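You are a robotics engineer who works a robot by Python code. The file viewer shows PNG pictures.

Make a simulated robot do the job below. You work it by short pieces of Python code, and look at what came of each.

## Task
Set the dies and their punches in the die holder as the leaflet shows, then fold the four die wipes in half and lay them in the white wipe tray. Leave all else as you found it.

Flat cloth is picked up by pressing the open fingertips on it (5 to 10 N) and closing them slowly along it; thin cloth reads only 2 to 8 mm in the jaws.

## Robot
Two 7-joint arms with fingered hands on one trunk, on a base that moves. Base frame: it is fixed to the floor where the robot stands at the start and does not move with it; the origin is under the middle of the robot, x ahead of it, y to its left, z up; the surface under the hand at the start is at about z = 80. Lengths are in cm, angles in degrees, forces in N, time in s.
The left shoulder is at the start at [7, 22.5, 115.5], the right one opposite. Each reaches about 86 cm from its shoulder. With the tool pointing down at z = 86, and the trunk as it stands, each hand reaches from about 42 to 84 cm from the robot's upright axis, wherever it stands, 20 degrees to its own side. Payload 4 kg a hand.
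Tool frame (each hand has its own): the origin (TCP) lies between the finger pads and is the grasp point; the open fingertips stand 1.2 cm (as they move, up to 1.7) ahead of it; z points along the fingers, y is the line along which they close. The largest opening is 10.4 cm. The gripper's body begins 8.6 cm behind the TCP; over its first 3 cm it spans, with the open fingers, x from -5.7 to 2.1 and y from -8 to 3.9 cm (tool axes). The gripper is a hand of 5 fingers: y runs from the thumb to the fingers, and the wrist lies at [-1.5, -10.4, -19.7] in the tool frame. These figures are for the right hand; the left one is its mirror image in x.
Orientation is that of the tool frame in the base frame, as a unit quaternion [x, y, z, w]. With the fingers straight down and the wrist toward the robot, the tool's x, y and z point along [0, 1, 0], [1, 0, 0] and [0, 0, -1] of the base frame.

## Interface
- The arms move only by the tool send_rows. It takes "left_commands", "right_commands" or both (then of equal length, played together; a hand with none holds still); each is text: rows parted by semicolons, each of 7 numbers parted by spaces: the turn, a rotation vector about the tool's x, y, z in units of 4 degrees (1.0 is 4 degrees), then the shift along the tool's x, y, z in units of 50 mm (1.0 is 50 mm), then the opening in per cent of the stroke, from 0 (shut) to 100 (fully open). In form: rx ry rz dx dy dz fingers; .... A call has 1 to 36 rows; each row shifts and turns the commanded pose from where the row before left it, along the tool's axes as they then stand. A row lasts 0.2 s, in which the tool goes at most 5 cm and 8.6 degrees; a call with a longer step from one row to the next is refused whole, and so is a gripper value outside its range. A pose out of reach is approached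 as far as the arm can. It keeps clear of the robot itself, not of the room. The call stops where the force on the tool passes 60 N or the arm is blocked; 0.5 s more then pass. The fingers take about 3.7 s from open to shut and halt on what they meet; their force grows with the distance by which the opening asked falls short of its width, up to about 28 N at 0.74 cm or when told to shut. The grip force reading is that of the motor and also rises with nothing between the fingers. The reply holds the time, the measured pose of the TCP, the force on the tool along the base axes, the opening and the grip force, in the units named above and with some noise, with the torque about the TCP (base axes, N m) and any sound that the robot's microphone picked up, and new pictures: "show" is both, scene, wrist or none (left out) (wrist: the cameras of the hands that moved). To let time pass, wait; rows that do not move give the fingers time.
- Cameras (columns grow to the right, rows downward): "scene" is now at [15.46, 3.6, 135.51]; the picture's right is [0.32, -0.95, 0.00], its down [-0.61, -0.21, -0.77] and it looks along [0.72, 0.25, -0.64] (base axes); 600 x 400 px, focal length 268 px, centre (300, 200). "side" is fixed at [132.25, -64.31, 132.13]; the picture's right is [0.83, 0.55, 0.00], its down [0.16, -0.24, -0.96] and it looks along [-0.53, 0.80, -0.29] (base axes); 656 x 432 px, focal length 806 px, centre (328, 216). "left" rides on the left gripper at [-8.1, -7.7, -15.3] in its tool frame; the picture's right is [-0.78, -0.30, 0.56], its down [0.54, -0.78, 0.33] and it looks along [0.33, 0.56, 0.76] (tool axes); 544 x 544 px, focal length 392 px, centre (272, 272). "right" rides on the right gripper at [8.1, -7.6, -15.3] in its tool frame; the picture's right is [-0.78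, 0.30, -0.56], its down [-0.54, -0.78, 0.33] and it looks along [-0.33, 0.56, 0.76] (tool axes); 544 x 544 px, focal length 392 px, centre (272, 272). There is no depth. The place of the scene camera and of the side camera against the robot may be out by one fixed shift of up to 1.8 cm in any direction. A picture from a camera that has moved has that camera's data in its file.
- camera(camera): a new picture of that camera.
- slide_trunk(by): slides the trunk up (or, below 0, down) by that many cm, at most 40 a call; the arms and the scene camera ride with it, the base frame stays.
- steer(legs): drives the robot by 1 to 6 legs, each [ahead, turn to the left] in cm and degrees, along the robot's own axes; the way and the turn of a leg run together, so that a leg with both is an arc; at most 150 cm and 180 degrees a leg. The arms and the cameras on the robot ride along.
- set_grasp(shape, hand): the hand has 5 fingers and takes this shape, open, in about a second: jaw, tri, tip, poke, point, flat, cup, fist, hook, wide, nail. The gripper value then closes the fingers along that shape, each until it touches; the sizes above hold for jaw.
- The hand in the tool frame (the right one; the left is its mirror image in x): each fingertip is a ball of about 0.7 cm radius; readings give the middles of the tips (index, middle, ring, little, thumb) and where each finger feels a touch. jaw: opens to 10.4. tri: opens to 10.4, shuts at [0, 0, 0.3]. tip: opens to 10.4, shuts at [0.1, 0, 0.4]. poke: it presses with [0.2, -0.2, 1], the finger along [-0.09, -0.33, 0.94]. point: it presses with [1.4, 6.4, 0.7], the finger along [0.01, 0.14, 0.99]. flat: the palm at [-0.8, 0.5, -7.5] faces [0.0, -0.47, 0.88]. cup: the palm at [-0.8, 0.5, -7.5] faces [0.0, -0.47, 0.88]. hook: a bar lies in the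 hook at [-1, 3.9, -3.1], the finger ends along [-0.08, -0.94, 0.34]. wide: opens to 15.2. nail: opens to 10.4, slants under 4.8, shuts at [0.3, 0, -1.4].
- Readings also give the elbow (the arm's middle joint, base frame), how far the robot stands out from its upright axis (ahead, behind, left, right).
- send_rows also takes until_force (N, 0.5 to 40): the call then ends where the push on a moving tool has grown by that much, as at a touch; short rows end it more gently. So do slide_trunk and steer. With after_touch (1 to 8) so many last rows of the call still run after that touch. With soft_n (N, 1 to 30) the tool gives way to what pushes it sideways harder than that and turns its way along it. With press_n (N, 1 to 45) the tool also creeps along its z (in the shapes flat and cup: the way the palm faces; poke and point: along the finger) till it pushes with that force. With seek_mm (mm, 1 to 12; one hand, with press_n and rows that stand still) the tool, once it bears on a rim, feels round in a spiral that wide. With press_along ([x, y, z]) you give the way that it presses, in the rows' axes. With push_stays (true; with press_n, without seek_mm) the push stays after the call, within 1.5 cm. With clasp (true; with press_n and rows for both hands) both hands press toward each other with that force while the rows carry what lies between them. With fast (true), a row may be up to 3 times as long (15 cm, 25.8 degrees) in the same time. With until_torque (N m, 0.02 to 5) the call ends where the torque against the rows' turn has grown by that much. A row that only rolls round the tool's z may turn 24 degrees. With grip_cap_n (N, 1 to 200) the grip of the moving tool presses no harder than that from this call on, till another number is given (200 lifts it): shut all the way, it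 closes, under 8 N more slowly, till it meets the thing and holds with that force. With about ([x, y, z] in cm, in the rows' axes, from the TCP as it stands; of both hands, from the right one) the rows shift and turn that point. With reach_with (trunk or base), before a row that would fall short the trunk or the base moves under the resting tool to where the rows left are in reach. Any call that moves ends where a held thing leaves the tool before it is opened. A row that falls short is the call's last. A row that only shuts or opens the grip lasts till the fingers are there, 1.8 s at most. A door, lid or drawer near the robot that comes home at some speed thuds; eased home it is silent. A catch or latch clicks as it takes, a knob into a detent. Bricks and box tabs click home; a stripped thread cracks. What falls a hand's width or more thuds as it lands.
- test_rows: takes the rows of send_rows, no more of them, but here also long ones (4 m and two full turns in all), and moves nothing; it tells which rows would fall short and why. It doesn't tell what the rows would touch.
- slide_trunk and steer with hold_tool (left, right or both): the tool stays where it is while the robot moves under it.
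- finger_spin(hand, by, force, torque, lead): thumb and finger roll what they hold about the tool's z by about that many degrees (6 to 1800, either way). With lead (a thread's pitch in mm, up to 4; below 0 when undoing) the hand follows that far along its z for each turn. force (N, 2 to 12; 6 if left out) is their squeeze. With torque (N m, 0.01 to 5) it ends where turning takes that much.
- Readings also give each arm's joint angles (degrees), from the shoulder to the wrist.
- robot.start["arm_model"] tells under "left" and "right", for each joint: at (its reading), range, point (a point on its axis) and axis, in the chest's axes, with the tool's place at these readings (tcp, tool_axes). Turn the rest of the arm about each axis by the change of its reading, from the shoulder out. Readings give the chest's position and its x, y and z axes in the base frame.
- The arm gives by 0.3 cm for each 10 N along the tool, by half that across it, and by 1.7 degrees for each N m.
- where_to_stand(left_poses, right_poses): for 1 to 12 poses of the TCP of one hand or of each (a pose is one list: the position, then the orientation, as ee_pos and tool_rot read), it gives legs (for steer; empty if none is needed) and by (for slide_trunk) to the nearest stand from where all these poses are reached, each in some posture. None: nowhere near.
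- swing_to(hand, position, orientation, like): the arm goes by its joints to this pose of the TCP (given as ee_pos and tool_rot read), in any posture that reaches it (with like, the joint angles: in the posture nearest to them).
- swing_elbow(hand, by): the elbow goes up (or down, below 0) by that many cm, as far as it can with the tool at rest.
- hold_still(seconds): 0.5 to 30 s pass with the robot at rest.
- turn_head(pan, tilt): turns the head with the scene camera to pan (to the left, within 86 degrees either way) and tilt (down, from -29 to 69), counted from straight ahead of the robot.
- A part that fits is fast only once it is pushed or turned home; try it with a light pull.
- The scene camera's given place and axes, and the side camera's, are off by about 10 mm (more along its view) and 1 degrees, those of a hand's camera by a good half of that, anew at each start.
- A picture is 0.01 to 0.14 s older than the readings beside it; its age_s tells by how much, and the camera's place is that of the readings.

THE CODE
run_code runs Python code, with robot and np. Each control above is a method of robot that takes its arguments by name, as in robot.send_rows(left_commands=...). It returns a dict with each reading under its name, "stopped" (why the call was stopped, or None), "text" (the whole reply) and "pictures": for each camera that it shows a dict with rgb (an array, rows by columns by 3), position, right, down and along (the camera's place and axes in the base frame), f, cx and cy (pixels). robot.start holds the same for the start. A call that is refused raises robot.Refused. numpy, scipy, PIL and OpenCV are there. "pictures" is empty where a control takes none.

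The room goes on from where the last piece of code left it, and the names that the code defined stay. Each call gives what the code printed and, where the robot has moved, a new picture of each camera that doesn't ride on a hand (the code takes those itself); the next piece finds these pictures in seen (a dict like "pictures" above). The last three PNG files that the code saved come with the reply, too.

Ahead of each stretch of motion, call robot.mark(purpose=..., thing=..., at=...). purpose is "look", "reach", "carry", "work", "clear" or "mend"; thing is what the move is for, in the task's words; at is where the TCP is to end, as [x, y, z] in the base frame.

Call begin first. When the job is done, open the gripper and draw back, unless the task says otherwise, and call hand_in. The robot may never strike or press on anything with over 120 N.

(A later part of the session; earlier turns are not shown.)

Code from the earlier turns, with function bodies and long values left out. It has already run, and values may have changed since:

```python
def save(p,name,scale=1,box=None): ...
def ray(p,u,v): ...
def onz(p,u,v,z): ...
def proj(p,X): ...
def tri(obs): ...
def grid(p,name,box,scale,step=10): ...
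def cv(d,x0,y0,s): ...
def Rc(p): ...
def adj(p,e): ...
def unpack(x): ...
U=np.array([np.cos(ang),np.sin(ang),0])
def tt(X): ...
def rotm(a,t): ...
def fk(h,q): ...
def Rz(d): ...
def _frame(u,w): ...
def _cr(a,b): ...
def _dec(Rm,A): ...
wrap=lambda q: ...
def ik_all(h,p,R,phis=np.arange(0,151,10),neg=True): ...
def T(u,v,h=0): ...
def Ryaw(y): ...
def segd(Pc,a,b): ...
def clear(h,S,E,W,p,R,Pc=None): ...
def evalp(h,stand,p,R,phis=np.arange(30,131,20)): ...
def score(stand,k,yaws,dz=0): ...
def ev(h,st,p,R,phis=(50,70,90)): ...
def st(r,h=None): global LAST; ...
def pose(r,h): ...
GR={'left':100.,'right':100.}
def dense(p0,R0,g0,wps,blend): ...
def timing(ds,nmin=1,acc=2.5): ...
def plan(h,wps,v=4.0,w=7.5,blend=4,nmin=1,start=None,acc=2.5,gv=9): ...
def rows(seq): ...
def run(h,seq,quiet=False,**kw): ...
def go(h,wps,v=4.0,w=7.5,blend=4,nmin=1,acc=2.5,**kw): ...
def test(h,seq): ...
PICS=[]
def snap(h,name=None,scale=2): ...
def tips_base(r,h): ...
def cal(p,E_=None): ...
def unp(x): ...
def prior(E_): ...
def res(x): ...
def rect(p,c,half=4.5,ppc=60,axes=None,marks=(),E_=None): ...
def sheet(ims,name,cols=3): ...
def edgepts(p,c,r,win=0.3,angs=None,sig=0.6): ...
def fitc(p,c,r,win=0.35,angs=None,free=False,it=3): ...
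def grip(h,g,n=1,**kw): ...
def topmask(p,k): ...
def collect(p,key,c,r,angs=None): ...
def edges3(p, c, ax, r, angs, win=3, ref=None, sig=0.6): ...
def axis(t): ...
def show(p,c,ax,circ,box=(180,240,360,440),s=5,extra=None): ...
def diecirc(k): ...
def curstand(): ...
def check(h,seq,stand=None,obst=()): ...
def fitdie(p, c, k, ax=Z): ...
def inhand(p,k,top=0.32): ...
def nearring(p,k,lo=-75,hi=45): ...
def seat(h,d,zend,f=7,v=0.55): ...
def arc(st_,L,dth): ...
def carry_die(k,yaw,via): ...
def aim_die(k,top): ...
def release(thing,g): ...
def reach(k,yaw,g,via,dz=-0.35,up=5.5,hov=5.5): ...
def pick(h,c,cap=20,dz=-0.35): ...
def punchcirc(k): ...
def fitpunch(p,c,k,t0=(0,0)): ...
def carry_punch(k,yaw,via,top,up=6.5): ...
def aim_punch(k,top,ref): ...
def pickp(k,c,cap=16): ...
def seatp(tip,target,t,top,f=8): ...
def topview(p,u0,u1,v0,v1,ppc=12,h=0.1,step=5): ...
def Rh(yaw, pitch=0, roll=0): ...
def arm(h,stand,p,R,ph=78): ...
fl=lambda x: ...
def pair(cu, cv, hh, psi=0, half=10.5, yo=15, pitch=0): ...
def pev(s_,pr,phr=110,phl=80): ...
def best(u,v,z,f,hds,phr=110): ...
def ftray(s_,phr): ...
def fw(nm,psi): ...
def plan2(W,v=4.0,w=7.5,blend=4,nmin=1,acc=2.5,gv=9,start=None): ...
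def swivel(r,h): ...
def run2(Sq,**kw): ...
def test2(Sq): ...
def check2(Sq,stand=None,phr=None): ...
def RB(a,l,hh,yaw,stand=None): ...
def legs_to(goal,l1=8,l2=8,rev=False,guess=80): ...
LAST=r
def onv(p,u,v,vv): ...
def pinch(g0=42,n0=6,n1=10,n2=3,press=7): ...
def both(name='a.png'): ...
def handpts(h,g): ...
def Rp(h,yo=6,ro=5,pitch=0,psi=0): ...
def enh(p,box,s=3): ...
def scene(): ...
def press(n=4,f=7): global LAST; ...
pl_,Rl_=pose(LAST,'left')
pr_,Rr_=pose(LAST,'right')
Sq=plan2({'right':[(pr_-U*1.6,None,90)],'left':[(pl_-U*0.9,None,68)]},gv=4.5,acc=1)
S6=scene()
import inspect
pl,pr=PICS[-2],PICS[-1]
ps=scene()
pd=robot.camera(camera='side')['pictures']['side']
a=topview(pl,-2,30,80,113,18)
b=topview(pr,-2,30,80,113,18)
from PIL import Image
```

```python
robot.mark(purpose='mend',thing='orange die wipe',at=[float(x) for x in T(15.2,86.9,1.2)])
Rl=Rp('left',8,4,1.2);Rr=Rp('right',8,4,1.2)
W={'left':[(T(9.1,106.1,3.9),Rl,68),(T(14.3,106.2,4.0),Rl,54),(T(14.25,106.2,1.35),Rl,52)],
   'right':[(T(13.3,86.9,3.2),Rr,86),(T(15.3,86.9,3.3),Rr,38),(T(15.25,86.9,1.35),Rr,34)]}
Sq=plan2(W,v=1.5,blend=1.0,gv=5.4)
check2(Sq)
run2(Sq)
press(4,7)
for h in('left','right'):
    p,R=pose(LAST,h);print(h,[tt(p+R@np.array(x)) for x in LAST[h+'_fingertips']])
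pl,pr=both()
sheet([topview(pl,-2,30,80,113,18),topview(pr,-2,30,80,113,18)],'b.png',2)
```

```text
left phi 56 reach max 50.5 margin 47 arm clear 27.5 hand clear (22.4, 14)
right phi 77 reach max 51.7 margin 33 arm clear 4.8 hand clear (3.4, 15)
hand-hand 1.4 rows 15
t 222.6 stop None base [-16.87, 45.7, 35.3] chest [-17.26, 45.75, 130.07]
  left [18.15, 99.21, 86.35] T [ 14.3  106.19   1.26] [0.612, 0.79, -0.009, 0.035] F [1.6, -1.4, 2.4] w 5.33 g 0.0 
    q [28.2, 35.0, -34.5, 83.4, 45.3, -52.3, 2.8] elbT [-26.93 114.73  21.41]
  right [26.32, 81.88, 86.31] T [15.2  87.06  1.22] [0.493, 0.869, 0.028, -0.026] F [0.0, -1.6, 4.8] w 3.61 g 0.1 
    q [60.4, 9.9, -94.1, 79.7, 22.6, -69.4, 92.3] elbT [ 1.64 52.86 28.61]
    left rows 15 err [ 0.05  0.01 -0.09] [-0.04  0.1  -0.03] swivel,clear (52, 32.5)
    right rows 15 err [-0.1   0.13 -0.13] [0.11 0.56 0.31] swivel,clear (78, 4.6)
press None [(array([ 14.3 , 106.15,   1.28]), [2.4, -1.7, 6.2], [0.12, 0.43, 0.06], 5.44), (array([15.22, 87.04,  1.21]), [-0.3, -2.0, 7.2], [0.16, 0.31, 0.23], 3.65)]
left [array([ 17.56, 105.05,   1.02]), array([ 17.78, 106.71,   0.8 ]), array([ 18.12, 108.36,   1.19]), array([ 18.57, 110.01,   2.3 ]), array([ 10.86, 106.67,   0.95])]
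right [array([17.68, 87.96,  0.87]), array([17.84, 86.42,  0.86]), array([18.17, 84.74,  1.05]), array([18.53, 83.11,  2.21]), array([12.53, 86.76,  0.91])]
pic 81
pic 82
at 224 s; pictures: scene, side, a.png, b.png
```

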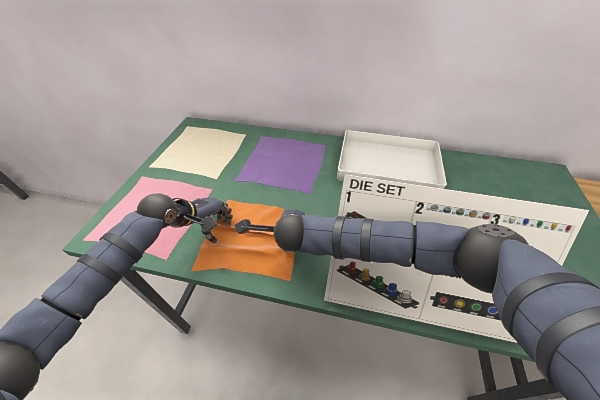

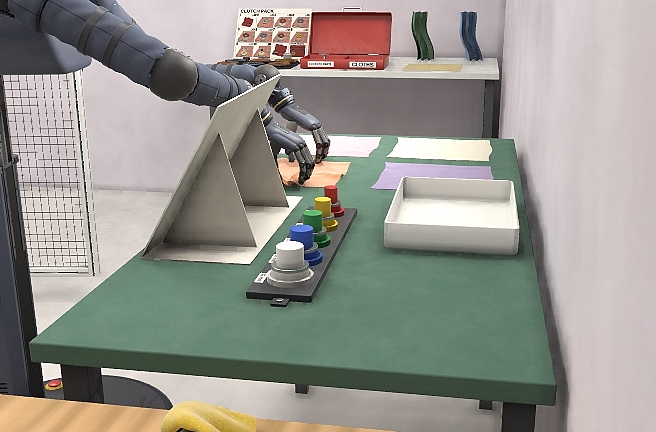

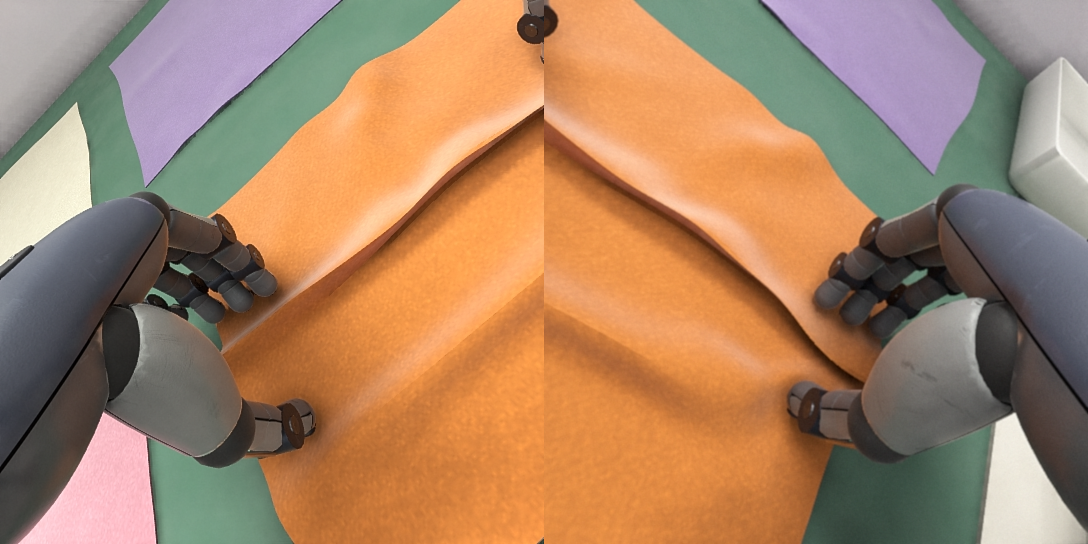

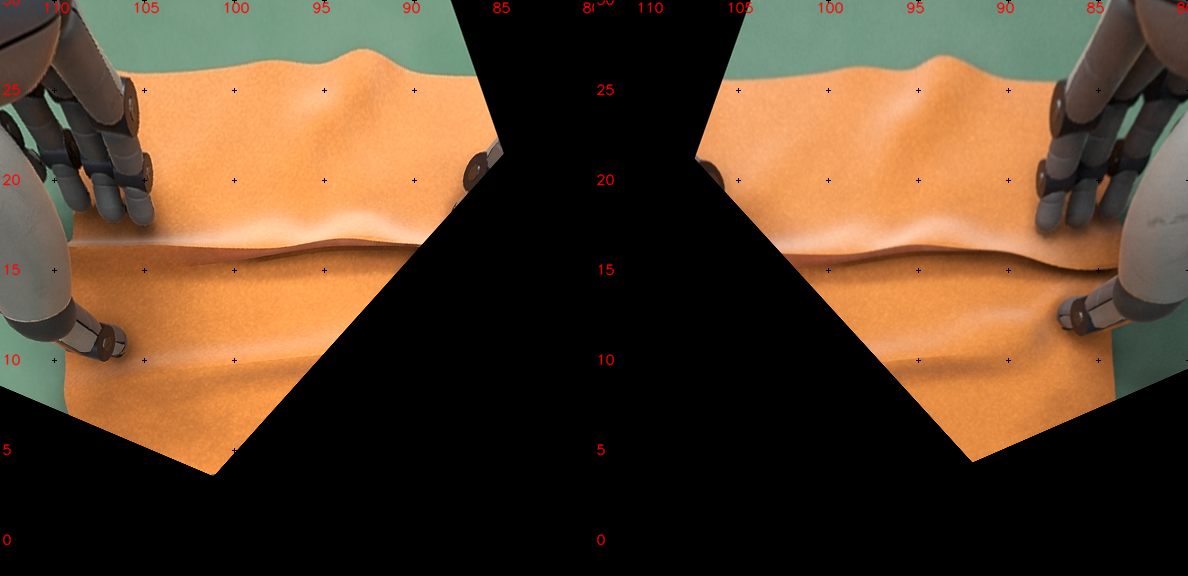

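```python
def close2(gl,gr,n,f=8,n0=2,n2=0):
    L=[GR['left']]*n0+list(np.linspace(GR['left'],gl,n+1)[1:])+[gl]*n2
    R_=[GR['right']]*n0+list(np.linspace(GR['right'],gr,n+1)[1:])+[gr]*n2
    r=robot.send_rows(left_commands='; '.join('0 0 0 0 0 0 %.1f'%g for g in L),right_commands='; '.join('0 0 0 0 0 0 %.1f'%g for g in R_),press_n=f)
    st(r);print(r['text'].split('time_s')[0])
    if r['stopped']:
        GR['left']=max(gl,r['left_gripper_width']/10.4*100);GR['right']=max(gr,r['right_gripper_width']/10.4*100)
    else: GR['left']=gl;GR['right']=gr
    for ln in r['text'].split('\n'):
        if 'sound' in ln or 'touch' in ln or 'heard' in ln: print('    ',ln)
    return r
def tips():
    for h in('left','right'):
        p,R=pose(LAST,h);print(h,[tt(p+R@np.array(x)) for x in LAST[h+'_fingertips']])
robot.mark(purpose='reach',thing='orange die wipe',at=[float(x) for x in T(15.2,87,1.2)])
r=close2(0,0,11,8,2,3);tips();print(GR)
pl,pr=both()
sheet([topview(pl,-2,30,80,113,18),topview(pr,-2,30,80,113,18)],'b.png',2)
```

```text
t 225.6 stop stopped in row 4 (left hand): the held thing left the tool; the commanded pose is now the measured one base [-16.87, 45.7, 35.2] chest [-17.17, 45.78, 130.04]
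  left [18.7, 99.39, 86.39] T [ 14.87 106.15   1.3 ] [0.612, 0.79, -0.001, 0.039] F [3.4, -1.4, 4.8] w 4.26 g 0.1 
    q [28.3, 34.7, -34.4, 82.9, 45.0, -51.3, 2.5] elbT [-26.78 114.57  21.31]
  right [26.79, 82.13, 86.23] T [15.73 87.11  1.14] [0.493, 0.869, 0.035, -0.019] F [2.3, 0.5, -0.2] w 2.02 g 3.2 
    q [60.2, 9.6, -94.2, 79.0, 21.3, -69.1, 92.5] elbT [ 1.55 52.9  28.51]

left [array([ 17.63, 105.14,   1.19]), array([ 18.25, 106.78,   1.  ]), array([ 18.12, 108.41,   1.23]), array([ 18.46, 110.08,   2.27]), array([ 12.05, 106.52,   0.93])]
right [array([17.11, 87.97,  0.98]), array([17.65, 86.25,  0.86]), array([17.3 , 84.6 ,  1.05]), array([17.7 , 83.05,  2.14]), array([14.62, 87.08,  0.96])]
{'left': 40.96153846153846, 'right': 19.423076923076923}
pic 83
pic 84
at 226 s; pictures: scene, side, a.png, b.png
```

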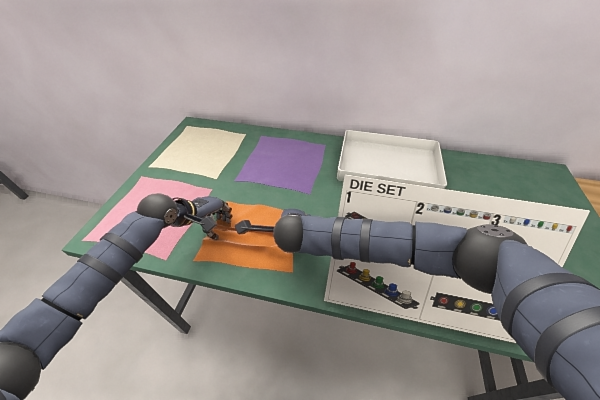

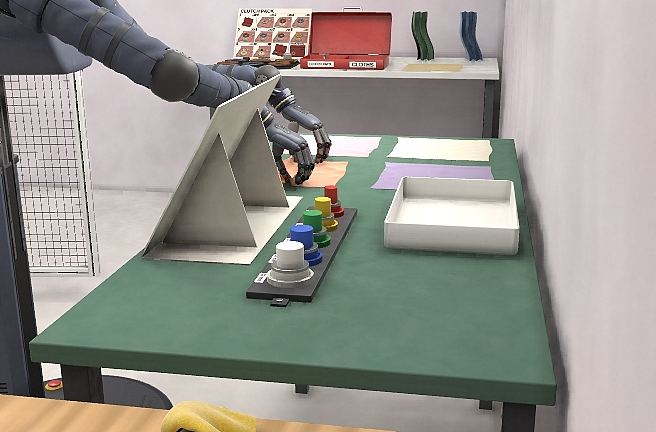

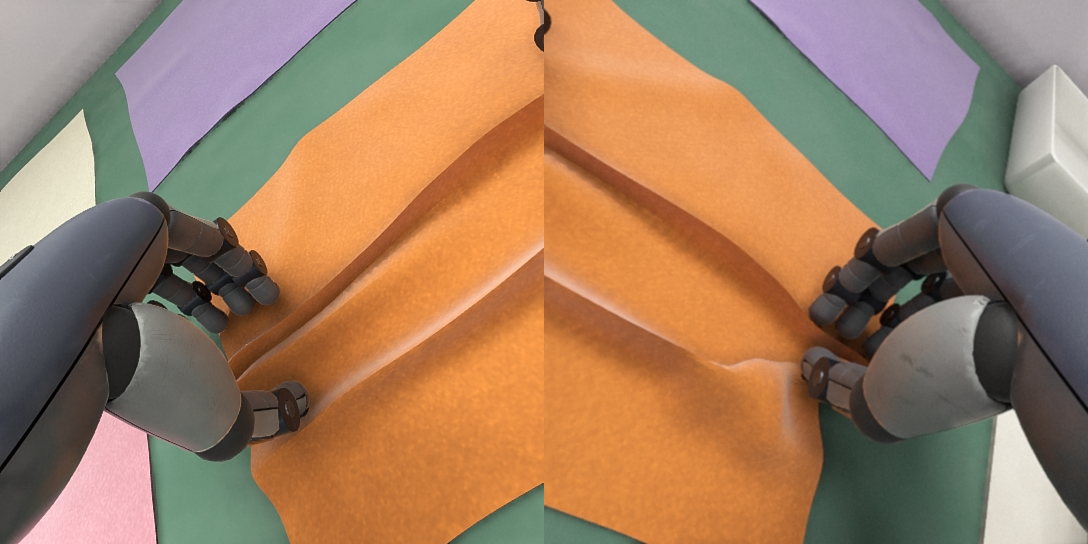

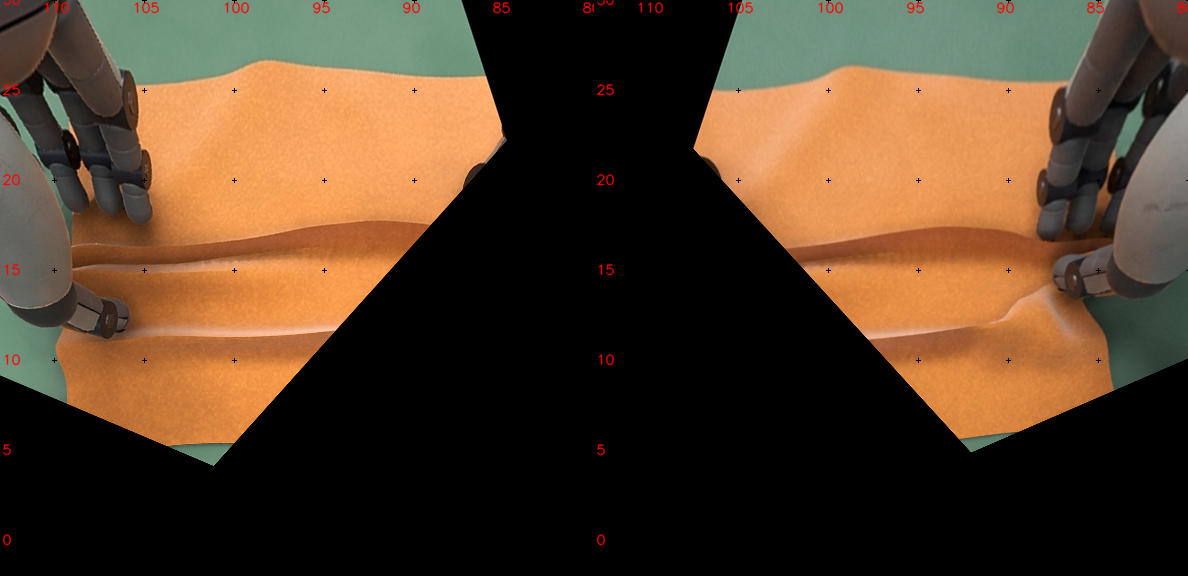

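```python
r=close2(0,0,6,8,3,3);tips();print(GR)
pl,pr=both()
sheet([topview(pl,-2,30,80,113,18),topview(pr,-2,30,80,113,18)],'b.png',2)
```

```text
t 230.4 stop None base [-16.86, 45.7, 35.2] chest [-17.32, 45.69, 130.06]
  left [18.66, 99.37, 86.1] T [ 14.83 106.15   1.01] [0.612, 0.79, 0.001, 0.041] F [4.0, -1.0, 7.9] w 0.69 g 28.0 
    q [28.1, 34.5, -34.4, 82.3, 45.0, -50.4, 2.1] elbT [-26.82 114.47  21.21]
  right [26.88, 82.16, 86.05] T [15.83 87.1   0.96] [0.494, 0.869, 0.038, -0.017] F [3.3, -1.6, 9.7] w 0.61 g 27.9 
    q [59.9, 9.4, -94.1, 78.3, 20.7, -68.7, 92.5] elbT [ 1.4  53.07 28.31]

left [array([ 15.57, 104.65,   0.83]), array([ 16.  , 107.05,   0.84]), array([ 15.85, 108.74,   0.88]), array([ 16.29, 110.17,   1.94]), array([ 14.91, 105.96,   1.31])]
right [array([16.41, 88.42,  0.8 ]), array([16.8 , 86.17,  0.75]), array([16.86, 84.54,  0.77]), array([17.17, 82.97,  1.84]), array([15.78, 87.29,  1.14])]
{'left': 0, 'right': 0}
pic 85
pic 86
at 230 s; pictures: scene, side, a.png, b.png
```

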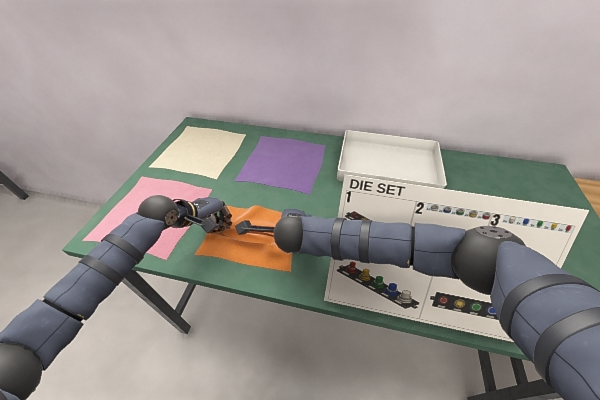

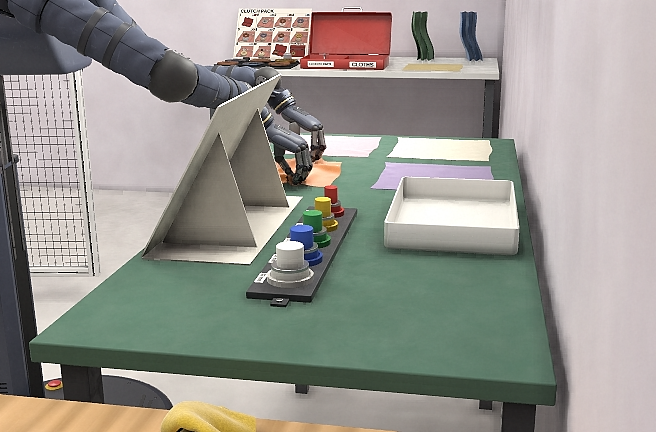

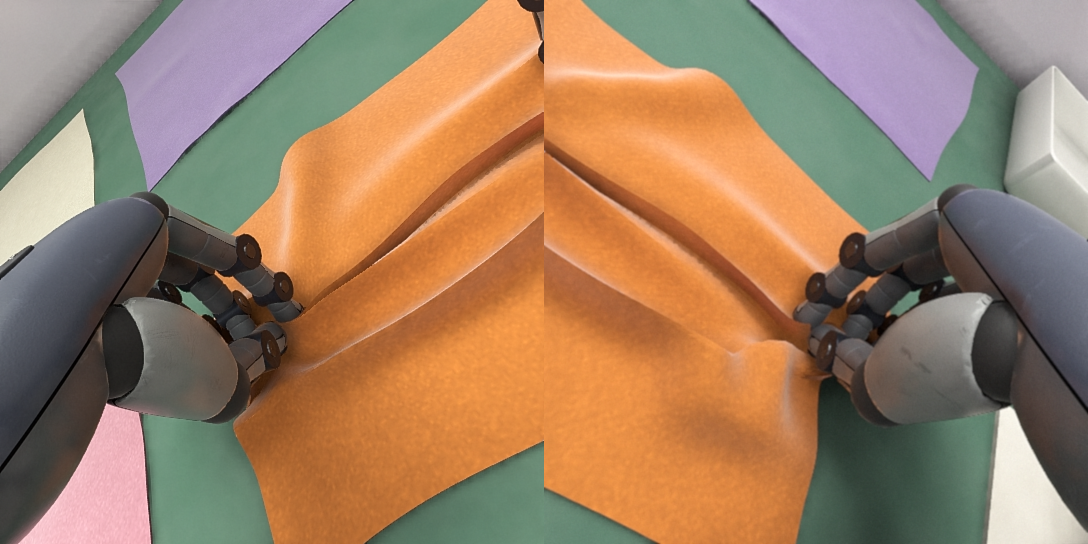

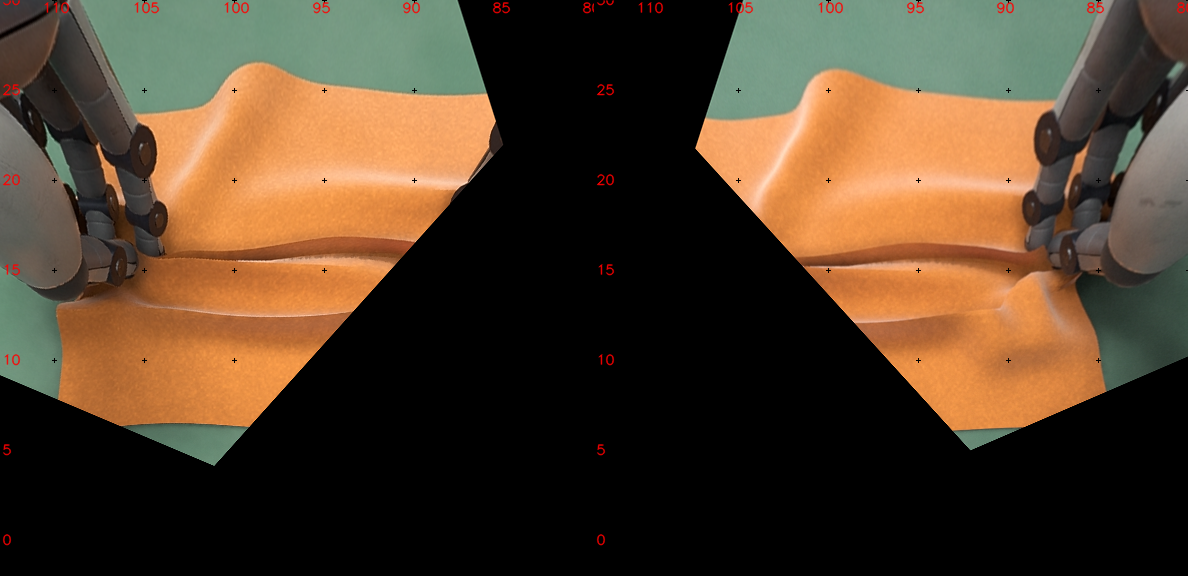

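```python
robot.mark(purpose='carry',thing='orange die wipe',at=[float(x) for x in T(15.3,87.1,4.5)])
W={'left':[(T(15.2,106.15,4.5),Rl,0)],'right':[(T(15.4,87.1,4.5),Rr,0)]}
Sq=plan2(W,v=0.8)
run2(Sq);tips()
pl,pr=both()
```

```text
t 232.3 stop None base [-16.86, 45.7, 35.3] chest [-17.21, 45.84, 130.05]
  left [18.92, 99.35, 89.02] T [ 15.06 106.03   3.93] [0.613, 0.789, -0.016, 0.034] F [1.9, -4.0, -0.9] w 0.08 g 28.3 
    q [30.9, 35.3, -34.2, 85.0, 46.3, -56.6, 3.8] elbT [-25.92 115.07  22.11]
  right [26.25, 82.1, 88.96] T [15.22 87.29  3.87] [0.495, 0.868, 0.025, -0.026] F [-0.4, 3.4, -2.6] w 0.42 g 28.3 
    q [61.8, 10.5, -91.7, 82.8, 24.4, -72.9, 90.6] elbT [ 2.06 52.58 29.41]
    left rows 7 err [-0.08 -0.17 -0.57] [-0.6   0.68 -0.22] swivel,clear (51, 32.6)
    right rows 7 err [-0.24  0.1  -0.63] [-0.19  0.74  0.06] swivel,clear (76, 5.7)
left [array([ 16.09, 105.44,   3.44]), array([ 16.38, 107.02,   3.41]), array([ 15.8 , 108.68,   3.79]), array([ 16.1 , 110.27,   4.85]), array([ 15.31, 106.36,   4.  ])]
right [array([15.72, 88.61,  3.74]), array([16.2 , 86.51,  3.64]), array([16.04, 84.7 ,  3.72]), array([16.38, 83.15,  4.76]), array([15.3 , 87.5 ,  4.03])]
pic 87
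pic 88
at 232 s; pictures: scene, side, a.png
```

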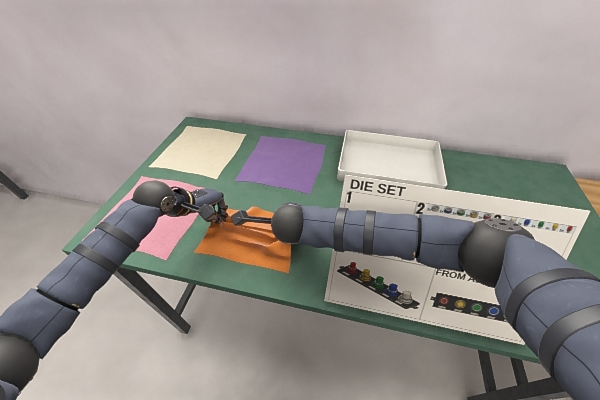

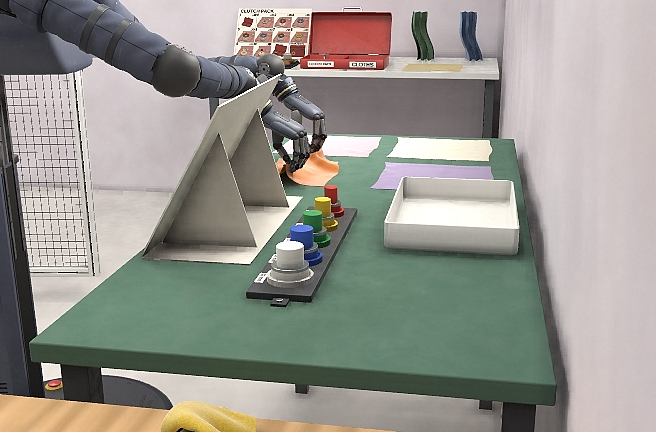

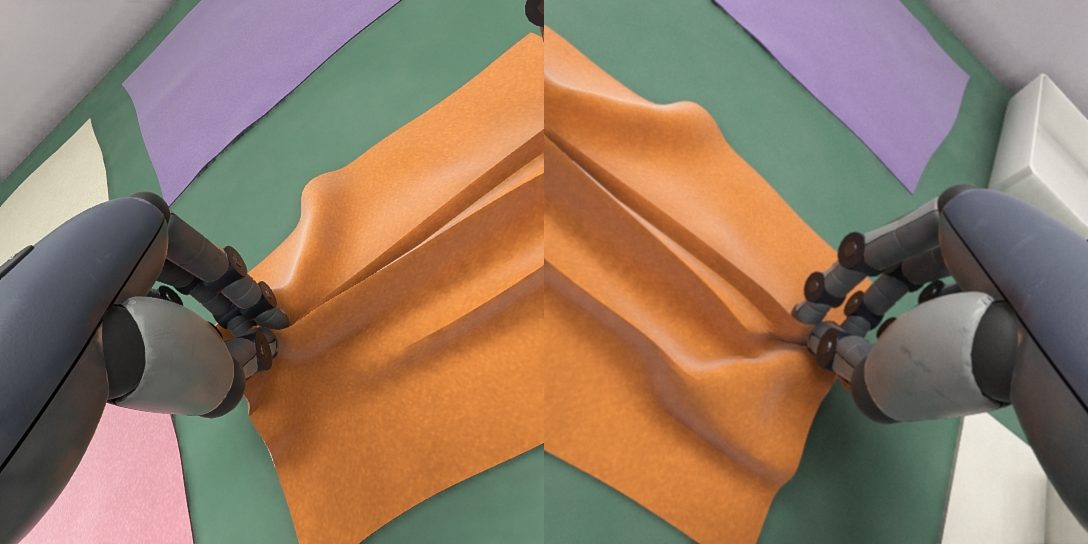

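```python
robot.mark(purpose='carry',thing='orange die wipe',at=[float(x) for x in T(17,87.3,22)])
Rl0=Rp('left',8,4,0);Rr0=Rp('right',8,4,0)
W={'left':[(T(15.1,106.03,12),Rl,0),(T(17,106.03,22),Rl0,0)],'right':[(T(15.2,87.3,12),Rr,0),(T(17,87.3,22),Rr0,0)]}
Sq=plan2(W,v=2.0);check2(Sq);test2(Sq)
```

```text
left phi 51 reach max 50.0 margin 38 arm clear 27.4 hand clear (22.4, 0)
right phi 76 reach max 50.7 margin 27 arm clear 5.6 hand clear (4.1, 0)
hand-hand 0.8 rows 12
every row is in reach
at 232 s; pictures: scene, side
```

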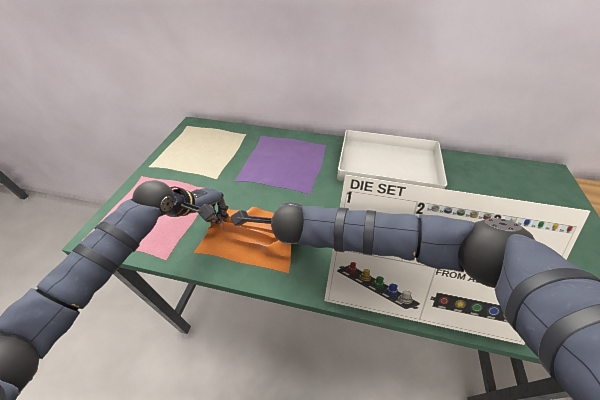

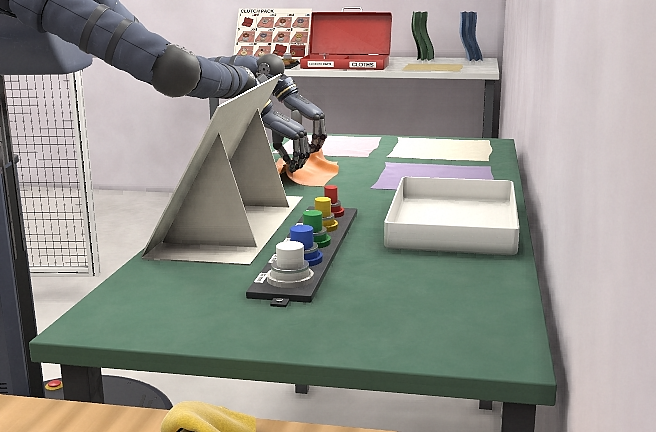

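```python
run2(Sq);tips()
pl,pr=both()
ps=scene();pd=robot.camera(camera='side')['pictures']['side'];pd['cam']='side'
def crop(p,X,w,h_,name,sc=4):
    c=proj(cal(p),X);x0=int(np.clip(c[0]-w/2,0,p['rgb'].shape[1]-w));y0=int(np.clip(c[1]-h_/2,0,p['rgb'].shape[0]-h_))
    im=Image.fromarray(p['rgb'][y0:y0+h_,x0:x0+w]).resize((w*sc,h_*sc),Image.BICUBIC)
    if name: im.save(name)
    return np.array(im)
sheet([crop(ps,T(17,97,14),160,160,None),crop(pd,T(17,97,14),160,160,None)],'b.png',2)
```

```text
t 235.5 stop None base [-16.86, 45.7, 35.3] chest [-17.18, 45.85, 130.05]
  left [20.64, 100.1, 107.1] T [ 16.94 106.06  22.01] [0.61, 0.792, -0.016, 0.028] F [1.0, -2.6, 0.2] w 0.06 g 28.1 
    q [48.2, 36.7, -31.2, 93.4, 51.9, -80.0, 10.5] elbT [-20.42 117.12  28.21]
  right [27.88, 82.77, 107.04] T [16.98 87.28 21.95] [0.496, 0.868, 0.021, -0.024] F [-0.6, 1.2, -3.5] w 0.42 g 27.7 
    q [77.4, 12.3, -80.7, 92.1, 40.9, -88.3, 82.4] elbT [ 5.27 52.22 38.21]
    left rows 12 err [-0.07  0.01  0.01] [0.28 0.13 0.26] swivel,clear (47, 35.6)
    right rows 12 err [-0.01 -0.02 -0.05] [-0.24 -0.34 -0.03] swivel,clear (77, 11.0)
left [array([ 17.8 , 105.14,  21.58]), array([ 18.28, 106.93,  21.31]), array([ 17.65, 108.72,  21.89]), array([ 17.88, 110.24,  22.86]), array([ 17.09, 106.07,  22.02])]
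right [array([17.53, 88.65, 21.79]), array([17.96, 86.5 , 21.72]), array([17.8 , 84.69, 21.82]), array([18.13, 83.14, 22.86]), array([17.06, 87.49, 22.11])]
pic 89
pic 90
at 236 s; pictures: scene, side, a.png, b.png
```

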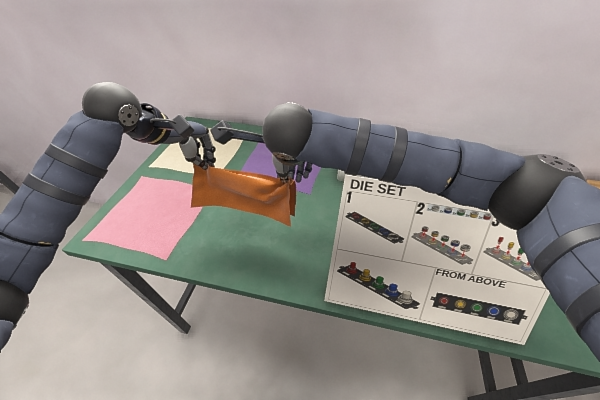

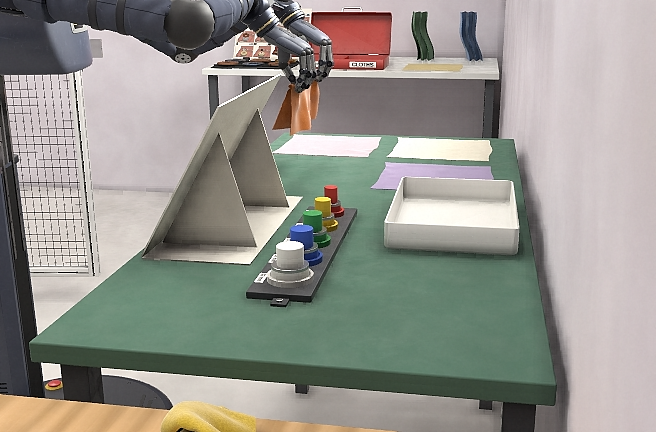

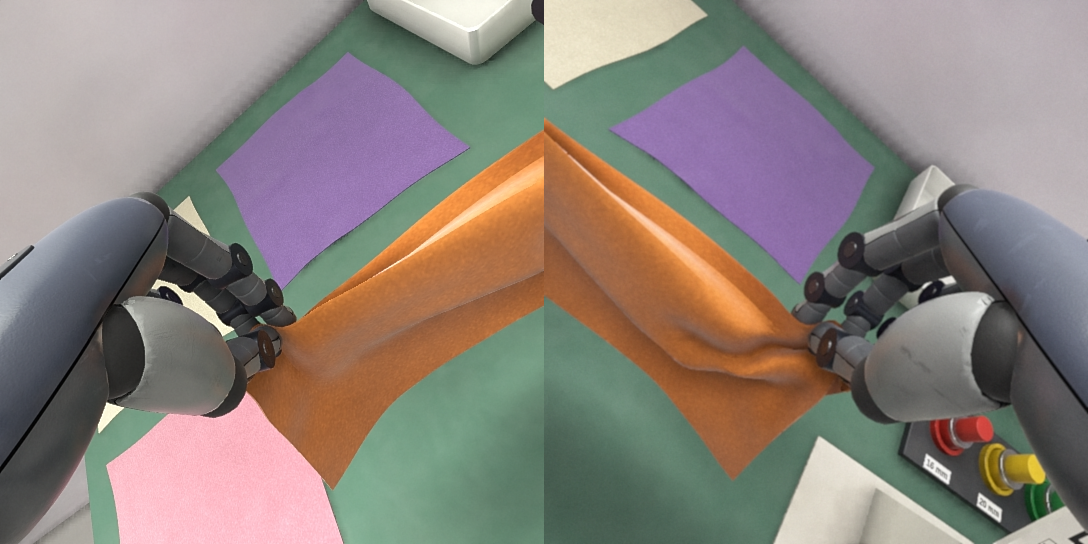

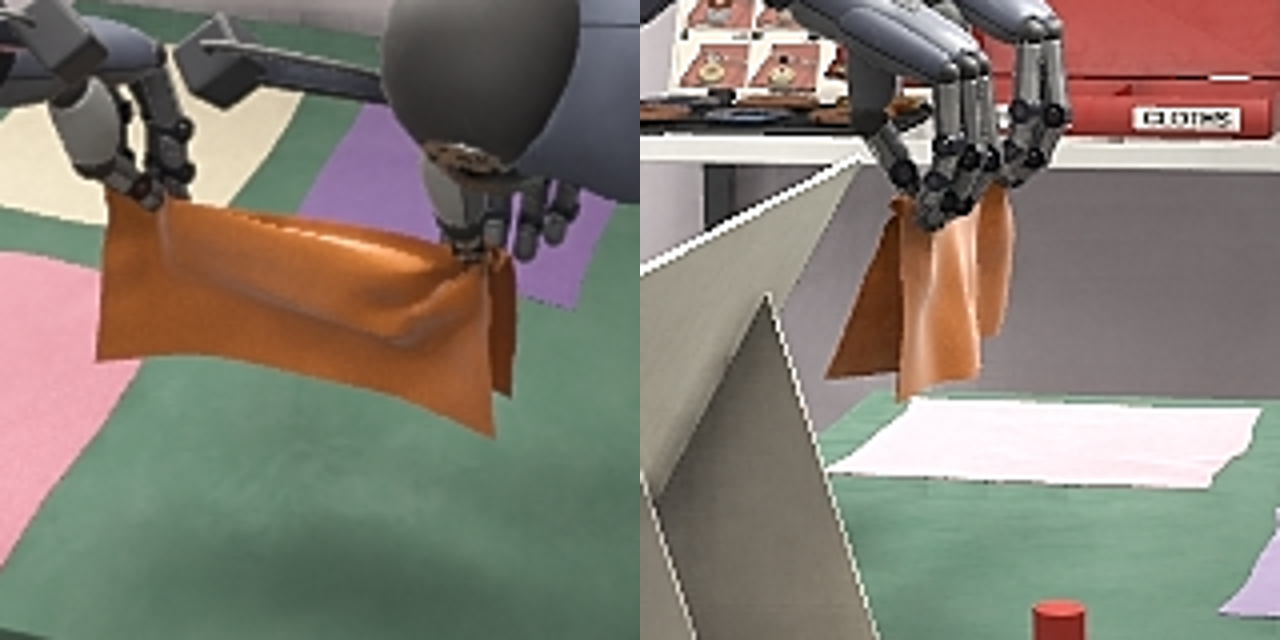

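```python
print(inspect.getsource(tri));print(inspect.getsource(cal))
def zoom(p,x0,y0,w,h_,sc=4):
    return np.array(Image.fromarray(p['rgb'][y0:y0+h_,x0:x0+w]).resize((w*sc,h_*sc),Image.BICUBIC))
sheet([zoom(pl,210,250,180,180),zoom(pr,150,250,180,180)],'a.png',2)
sheet([zoom(ps,180,140,130,100,7),zoom(pd,255,55,90,100,7)],'b.png',2)
```

```text
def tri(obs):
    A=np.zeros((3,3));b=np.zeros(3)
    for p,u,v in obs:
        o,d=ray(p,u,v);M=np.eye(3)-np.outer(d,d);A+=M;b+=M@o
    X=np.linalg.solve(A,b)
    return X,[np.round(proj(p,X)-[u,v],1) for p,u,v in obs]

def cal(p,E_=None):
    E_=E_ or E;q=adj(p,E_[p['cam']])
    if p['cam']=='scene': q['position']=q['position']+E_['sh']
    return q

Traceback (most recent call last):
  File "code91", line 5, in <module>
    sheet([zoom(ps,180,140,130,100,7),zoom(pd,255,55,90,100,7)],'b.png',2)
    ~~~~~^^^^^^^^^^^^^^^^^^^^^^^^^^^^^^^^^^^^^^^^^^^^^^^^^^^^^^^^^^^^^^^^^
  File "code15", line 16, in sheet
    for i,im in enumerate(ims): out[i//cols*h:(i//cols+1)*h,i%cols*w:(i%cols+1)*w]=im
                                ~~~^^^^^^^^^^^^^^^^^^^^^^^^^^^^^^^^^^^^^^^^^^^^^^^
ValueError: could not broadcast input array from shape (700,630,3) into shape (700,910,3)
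at 236 s; pictures: a.png
```

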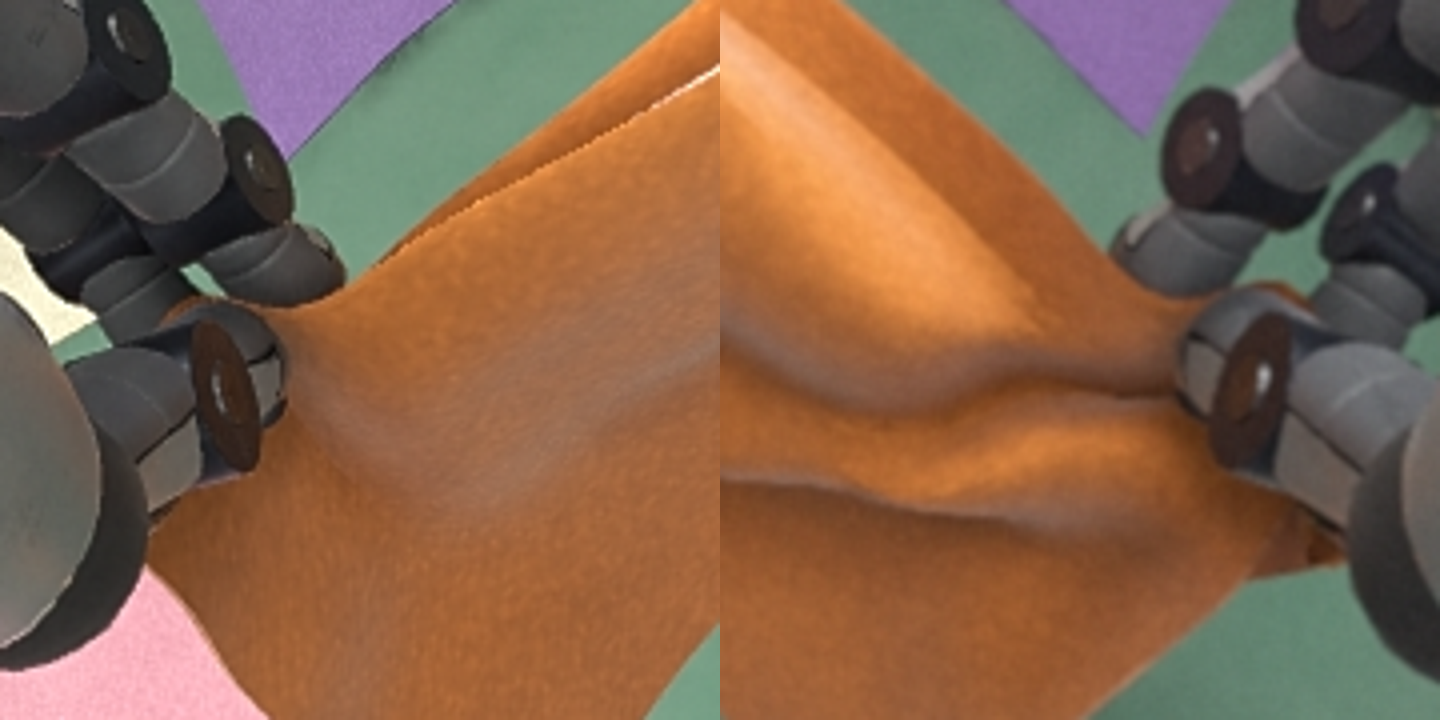

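```python
Image.fromarray(zoom(ps,180,140,130,100,8)).save('a.png');Image.fromarray(zoom(pd,255,55,90,100,8)).save('b.png')
cs,cd,cl,cr=cal(ps),cal(pd),cal(pl),cal(pr)
for nm,obs in [('near left',[(cs,191.5,206.5),(cl,333,489)]),('near right',[(cs,290.5,226),(cr,734-544,480),(cd,273.5,129.5)]),('far right',[(cs,295,216),(cd,292.5,135.5)])]:
    X,e=tri(obs);print(nm,tt(X),e)
```

```text
near left [ 11.64 109.42  13.37] [array([-0.6,  0. ]), array([ 1.3, -2.1])]
near right [11.65 84.96 12.73] [array([-0.7,  0.4]), array([ 4.9, -5.8]), array([-1.2,  0.2])]
far right [16.11 84.86 11.41] [array([-0.1, -0.9]), array([-0.8,  0.6])]
at 236 s; pictures: a.png, b.png
```

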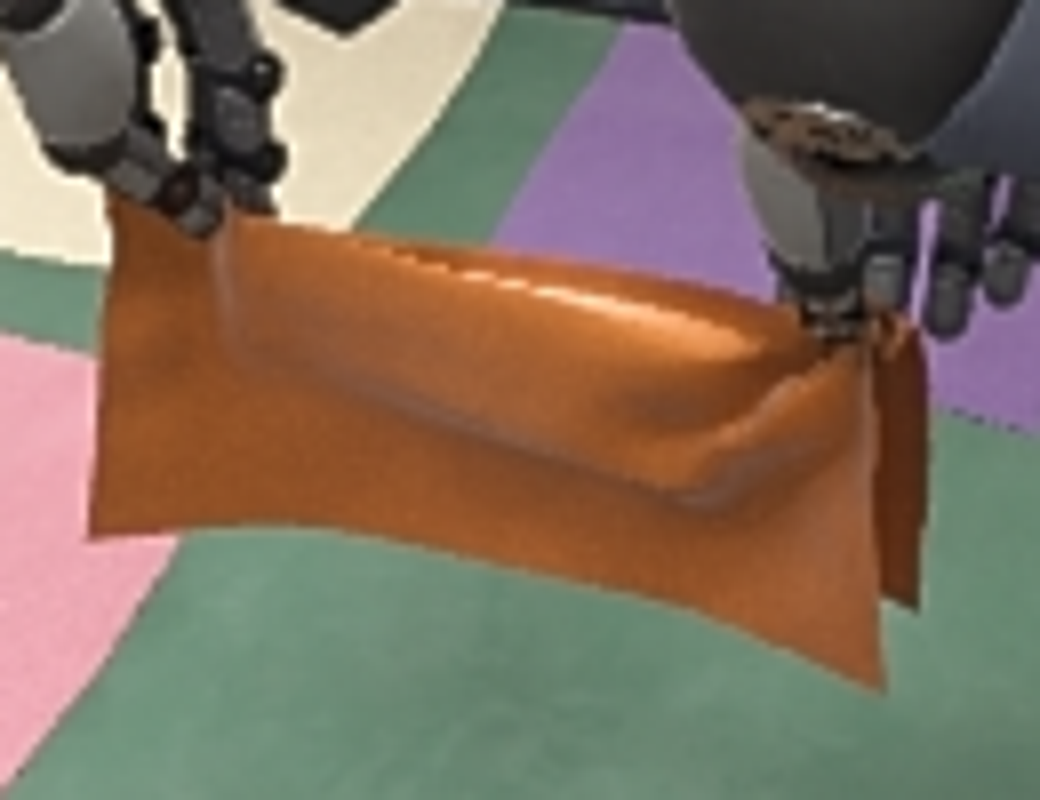

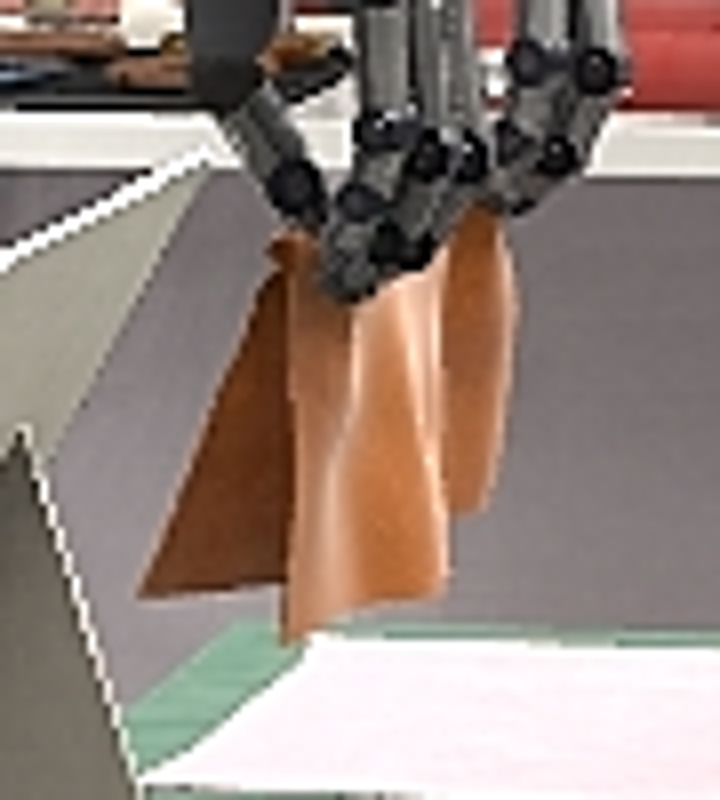

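```python
print(curstand())
```

```text
(np.float64(-38.78567853509372), np.float64(70.44784603484045), np.float64(12.920962989829913), 130.05)
at 236 s; pictures: none, as the robot has not moved
```

```python
def P2(u,hh,pitch=0,cv=60.3,half=9.4,psi=0,yo=8,ro=4):
    n=np.array([-np.sin(np.radians(psi)),np.cos(np.radians(psi))])
    return {h:(T(*(np.array([u,cv])+sg*half*n),hh),Rp(h,yo,ro,pitch,psi)) for h,sg in(('right',-1),('left',1))}
res=[]
for su in(-20,-17,-14,-12):
  for sv,hd in((60.3,0),(66,-5),(72,-10),(72,0),(66,0),(76,-12)):
    for z in(126,130,134,138):
      for phr,phl in((80,60),(100,80),(115,90)):
        s_=(su,sv,hd,z)
        e=[pev(s_,P2(*a),phr,phl) for a in((58,2,8),(46,14,0))]
        res.append((round(min(x[0] for x in e),1),s_,phr,phl,[x[1] for x in e]))
res.sort(key=lambda a:-a[0])
for x in res[:25]:print(x)
print()
for x in [x for x in res if x[2]==80][:8]:print(x)
print()
for x in [x for x in res if x[1][0]==-17][:8]:print(x)
```

```text
(np.float64(7.7), (-12, 60.3, 0, 130), 115, 90, [[(57, 26, 7.7), (57, 44, 12.6)], [(43, 24, 14.8), (43, 42, 14.6)]])
(np.float64(7.4), (-12, 66, 0, 130), 115, 90, [[(56, 28, 7.5), (58, 36, 14.7)], [(43, 22, 13.9), (45, 46, 15.2)]])
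(np.float64(7.2), (-12, 60.3, 0, 134), 115, 90, [[(59, 26, 9.1), (59, 41, 12.7)], [(45, 23, 15.4), (45, 45, 14.7)]])
(np.float64(6.7), (-14, 60.3, 0, 130), 115, 90, [[(59, 27, 6.7), (59, 41, 11.5)], [(45, 25, 14.1), (45, 47, 14.2)]])
(np.float64(6.7), (-12, 66, -5, 130), 115, 90, [[(58, 27, 6.7), (56, 44, 15.4)], [(45, 24, 13.4), (43, 41, 15.4)]])
(np.float64(6.5), (-12, 60.3, 0, 134), 100, 80, [[(59, 40, 6.5), (59, 41, 11.8)], [(45, 40, 12.9), (45, 45, 13.9)]])
(np.float64(6.0), (-12, 60.3, 0, 126), 115, 90, [[(55, 27, 6.0), (55, 47, 12.1)], [(42, 25, 13.8), (42, 40, 14.4)]])
(np.float64(5.8), (-12, 66, 0, 126), 115, 90, [[(55, 27, 5.8), (56, 39, 14.7)], [(42, 22, 13.1), (44, 43, 15.1)]])
(np.float64(5.6), (-14, 66, 0, 130), 115, 90, [[(58, 28, 6.7), (60, 33, 13.1)], [(44, 23, 13.4), (47, 50, 14.8)]])
(np.float64(5.6), (-12, 72, 0, 126), 115, 90, [[(55, 28, 5.6), (58, 30, 16.5)], [(42, 19, 12.1), (46, 42, 15.5)]])
(np.float64(5.6), (-12, 72, 0, 130), 115, 90, [[(56, 29, 7.2), (60, 27, 15.4)], [(43, 20, 12.9), (47, 42, 15.5)]])
(np.float64(5.5), (-12, 66, 0, 134), 100, 80, [[(58, 44, 5.9), (60, 33, 13.1)], [(44, 41, 11.8), (46, 49, 14.7)]])
(np.float64(5.5), (-12, 66, 0, 134), 115, 90, [[(58, 28, 8.9), (60, 33, 13.8)], [(44, 22, 14.7), (46, 49, 15.3)]])
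(np.float64(5.4), (-14, 66, -5, 130), 115, 90, [[(60, 28, 5.6), (58, 42, 14.5)], [(46, 25, 12.9), (45, 45, 15.1)]])
(np.float64(5.4), (-12, 66, -5, 134), 115, 90, [[(60, 27, 7.8), (58, 41, 15.3)], [(46, 24, 14.2), (44, 44, 15.5)]])
(np.float64(5.3), (-12, 72, -10, 130), 115, 90, [[(60, 28, 5.3), (56, 43, 18.2)], [(46, 25, 12.1), (43, 41, 15.9)]])
(np.float64(5.2), (-14, 60.3, 0, 126), 115, 90, [[(57, 27, 5.2), (57, 44, 11.5)], [(44, 26, 13.3), (44, 44, 14.0)]])
(np.float64(5.2), (-12, 66, -5, 134), 100, 80, [[(60, 38, 5.2), (58, 41, 14.6)], [(46, 41, 11.4), (44, 44, 14.9)]])
(np.float64(5.1), (-14, 66, 0, 126), 115, 90, [[(56, 28, 5.1), (58, 36, 13.7)], [(44, 23, 12.5), (46, 48, 14.7)]])
(np.float64(5.1), (-12, 60.3, 0, 130), 100, 80, [[(57, 42, 5.1), (57, 44, 11.8)], [(43, 41, 12.2), (43, 42, 13.8)]])
(np.float64(5.1), (-12, 66, -5, 126), 115, 90, [[(56, 27, 5.1), (54, 47, 14.9)], [(44, 25, 12.6), (42, 39, 15.3)]])
(np.float64(4.9), (-14, 72, 0, 126), 115, 90, [[(56, 29, 4.9), (60, 26, 14.7)], [(44, 20, 11.6), (48, 41, 15.1)]])
(np.float64(4.6), (-14, 60.3, 0, 134), 100, 80, [[(60, 36, 5.4), (60, 37, 10.0)], [(46, 41, 12.3), (46, 50, 13.5)]])
(np.float64(4.6), (-14, 60.3, 0, 134), 115, 90, [[(60, 27, 7.8), (60, 37, 10.8)], [(46, 24, 14.8), (46, 50, 14.3)]])
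(np.float64(4.4), (-12, 66, 0, 130), 100, 80, [[(56, 44, 4.4), (58, 36, 14.2)], [(43, 40, 11.0), (45, 46, 14.6)]])

(np.float64(4.1), (-12, 60.3, 0, 138), 80, 60, [[(61, 36, 4.1), (61, 34, 8.4)], [(46, 49, 9.2), (46, 49, 11.2)]])
(np.float64(2.6), (-12, 60.3, 0, 134), 80, 60, [[(59, 41, 2.6), (59, 38, 9.6)], [(45, 45, 8.5), (45, 44, 11.2)]])
(np.float64(2.4), (-12, 66, 0, 138), 80, 60, [[(60, 43, 3.4), (62, 26, 9.8)], [(45, 47, 7.8), (48, 46, 12.7)]])
(np.float64(2.3), (-12, 66, -5, 138), 80, 60, [[(62, 33, 3.4), (60, 35, 11.4)], [(47, 52, 7.5), (46, 45, 13.1)]])
(np.float64(1.9), (-14, 60.3, 0, 134), 80, 60, [[(60, 37, 1.9), (60, 35, 8.0)], [(46, 50, 7.8), (46, 46, 10.6)]])
(np.float64(1.6), (-14, 60.3, 0, 138), 80, 60, [[(62, 31, 3.9), (62, 30, 6.6)], [(48, 53, 8.6), (48, 51, 10.7)]])
(np.float64(1.5), (-12, 66, 0, 134), 80, 60, [[(58, 47, 1.5), (60, 31, 11.3)], [(44, 43, 6.8), (46, 42, 12.7)]])
(np.float64(1.3), (-12, 60.3, 0, 130), 80, 60, [[(57, 44, 1.3), (57, 41, 10.0)], [(43, 42, 7.9), (43, 39, 11.3)]])

(np.float64(3.8), (-17, 66, 0, 126), 115, 90, [[(59, 29, 3.8), (61, 30, 11.0)], [(47, 25, 11.7), (49, 48, 14.0)]])
(np.float64(3.7), (-17, 60.3, 0, 126), 115, 90, [[(60, 28, 3.7), (60, 38, 9.6)], [(47, 27, 12.3), (47, 52, 13.3)]])
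(np.float64(3.3), (-17, 60.3, 0, 130), 115, 90, [[(61, 28, 4.8), (61, 35, 8.7)], [(48, 26, 13.1), (48, 54, 13.5)]])
(np.float64(2.6), (-17, 60.3, 0, 130), 100, 80, [[(61, 34, 2.6), (61, 35, 8.0)], [(48, 42, 10.5), (48, 53, 12.4)]])
(np.float64(2.6), (-17, 66, -5, 126), 115, 90, [[(61, 29, 2.6), (59, 40, 12.8)], [(49, 27, 11.2), (47, 50, 14.4)]])
(np.float64(1.7), (-17, 66, 0, 130), 100, 80, [[(61, 41, 2.5), (62, 26, 8.8)], [(47, 43, 9.6), (49, 47, 13.4)]])
(np.float64(1.7), (-17, 66, 0, 130), 115, 90, [[(61, 30, 4.9), (62, 26, 9.3)], [(47, 25, 12.5), (49, 47, 14.1)]])
(np.float64(1.4), (-17, 72, 0, 126), 115, 90, [[(59, 30, 3.6), (63, 19, 10.8)], [(47, 22, 10.9), (51, 39, 14.5)]])
at 236 s; pictures: none, as the robot has not moved
```

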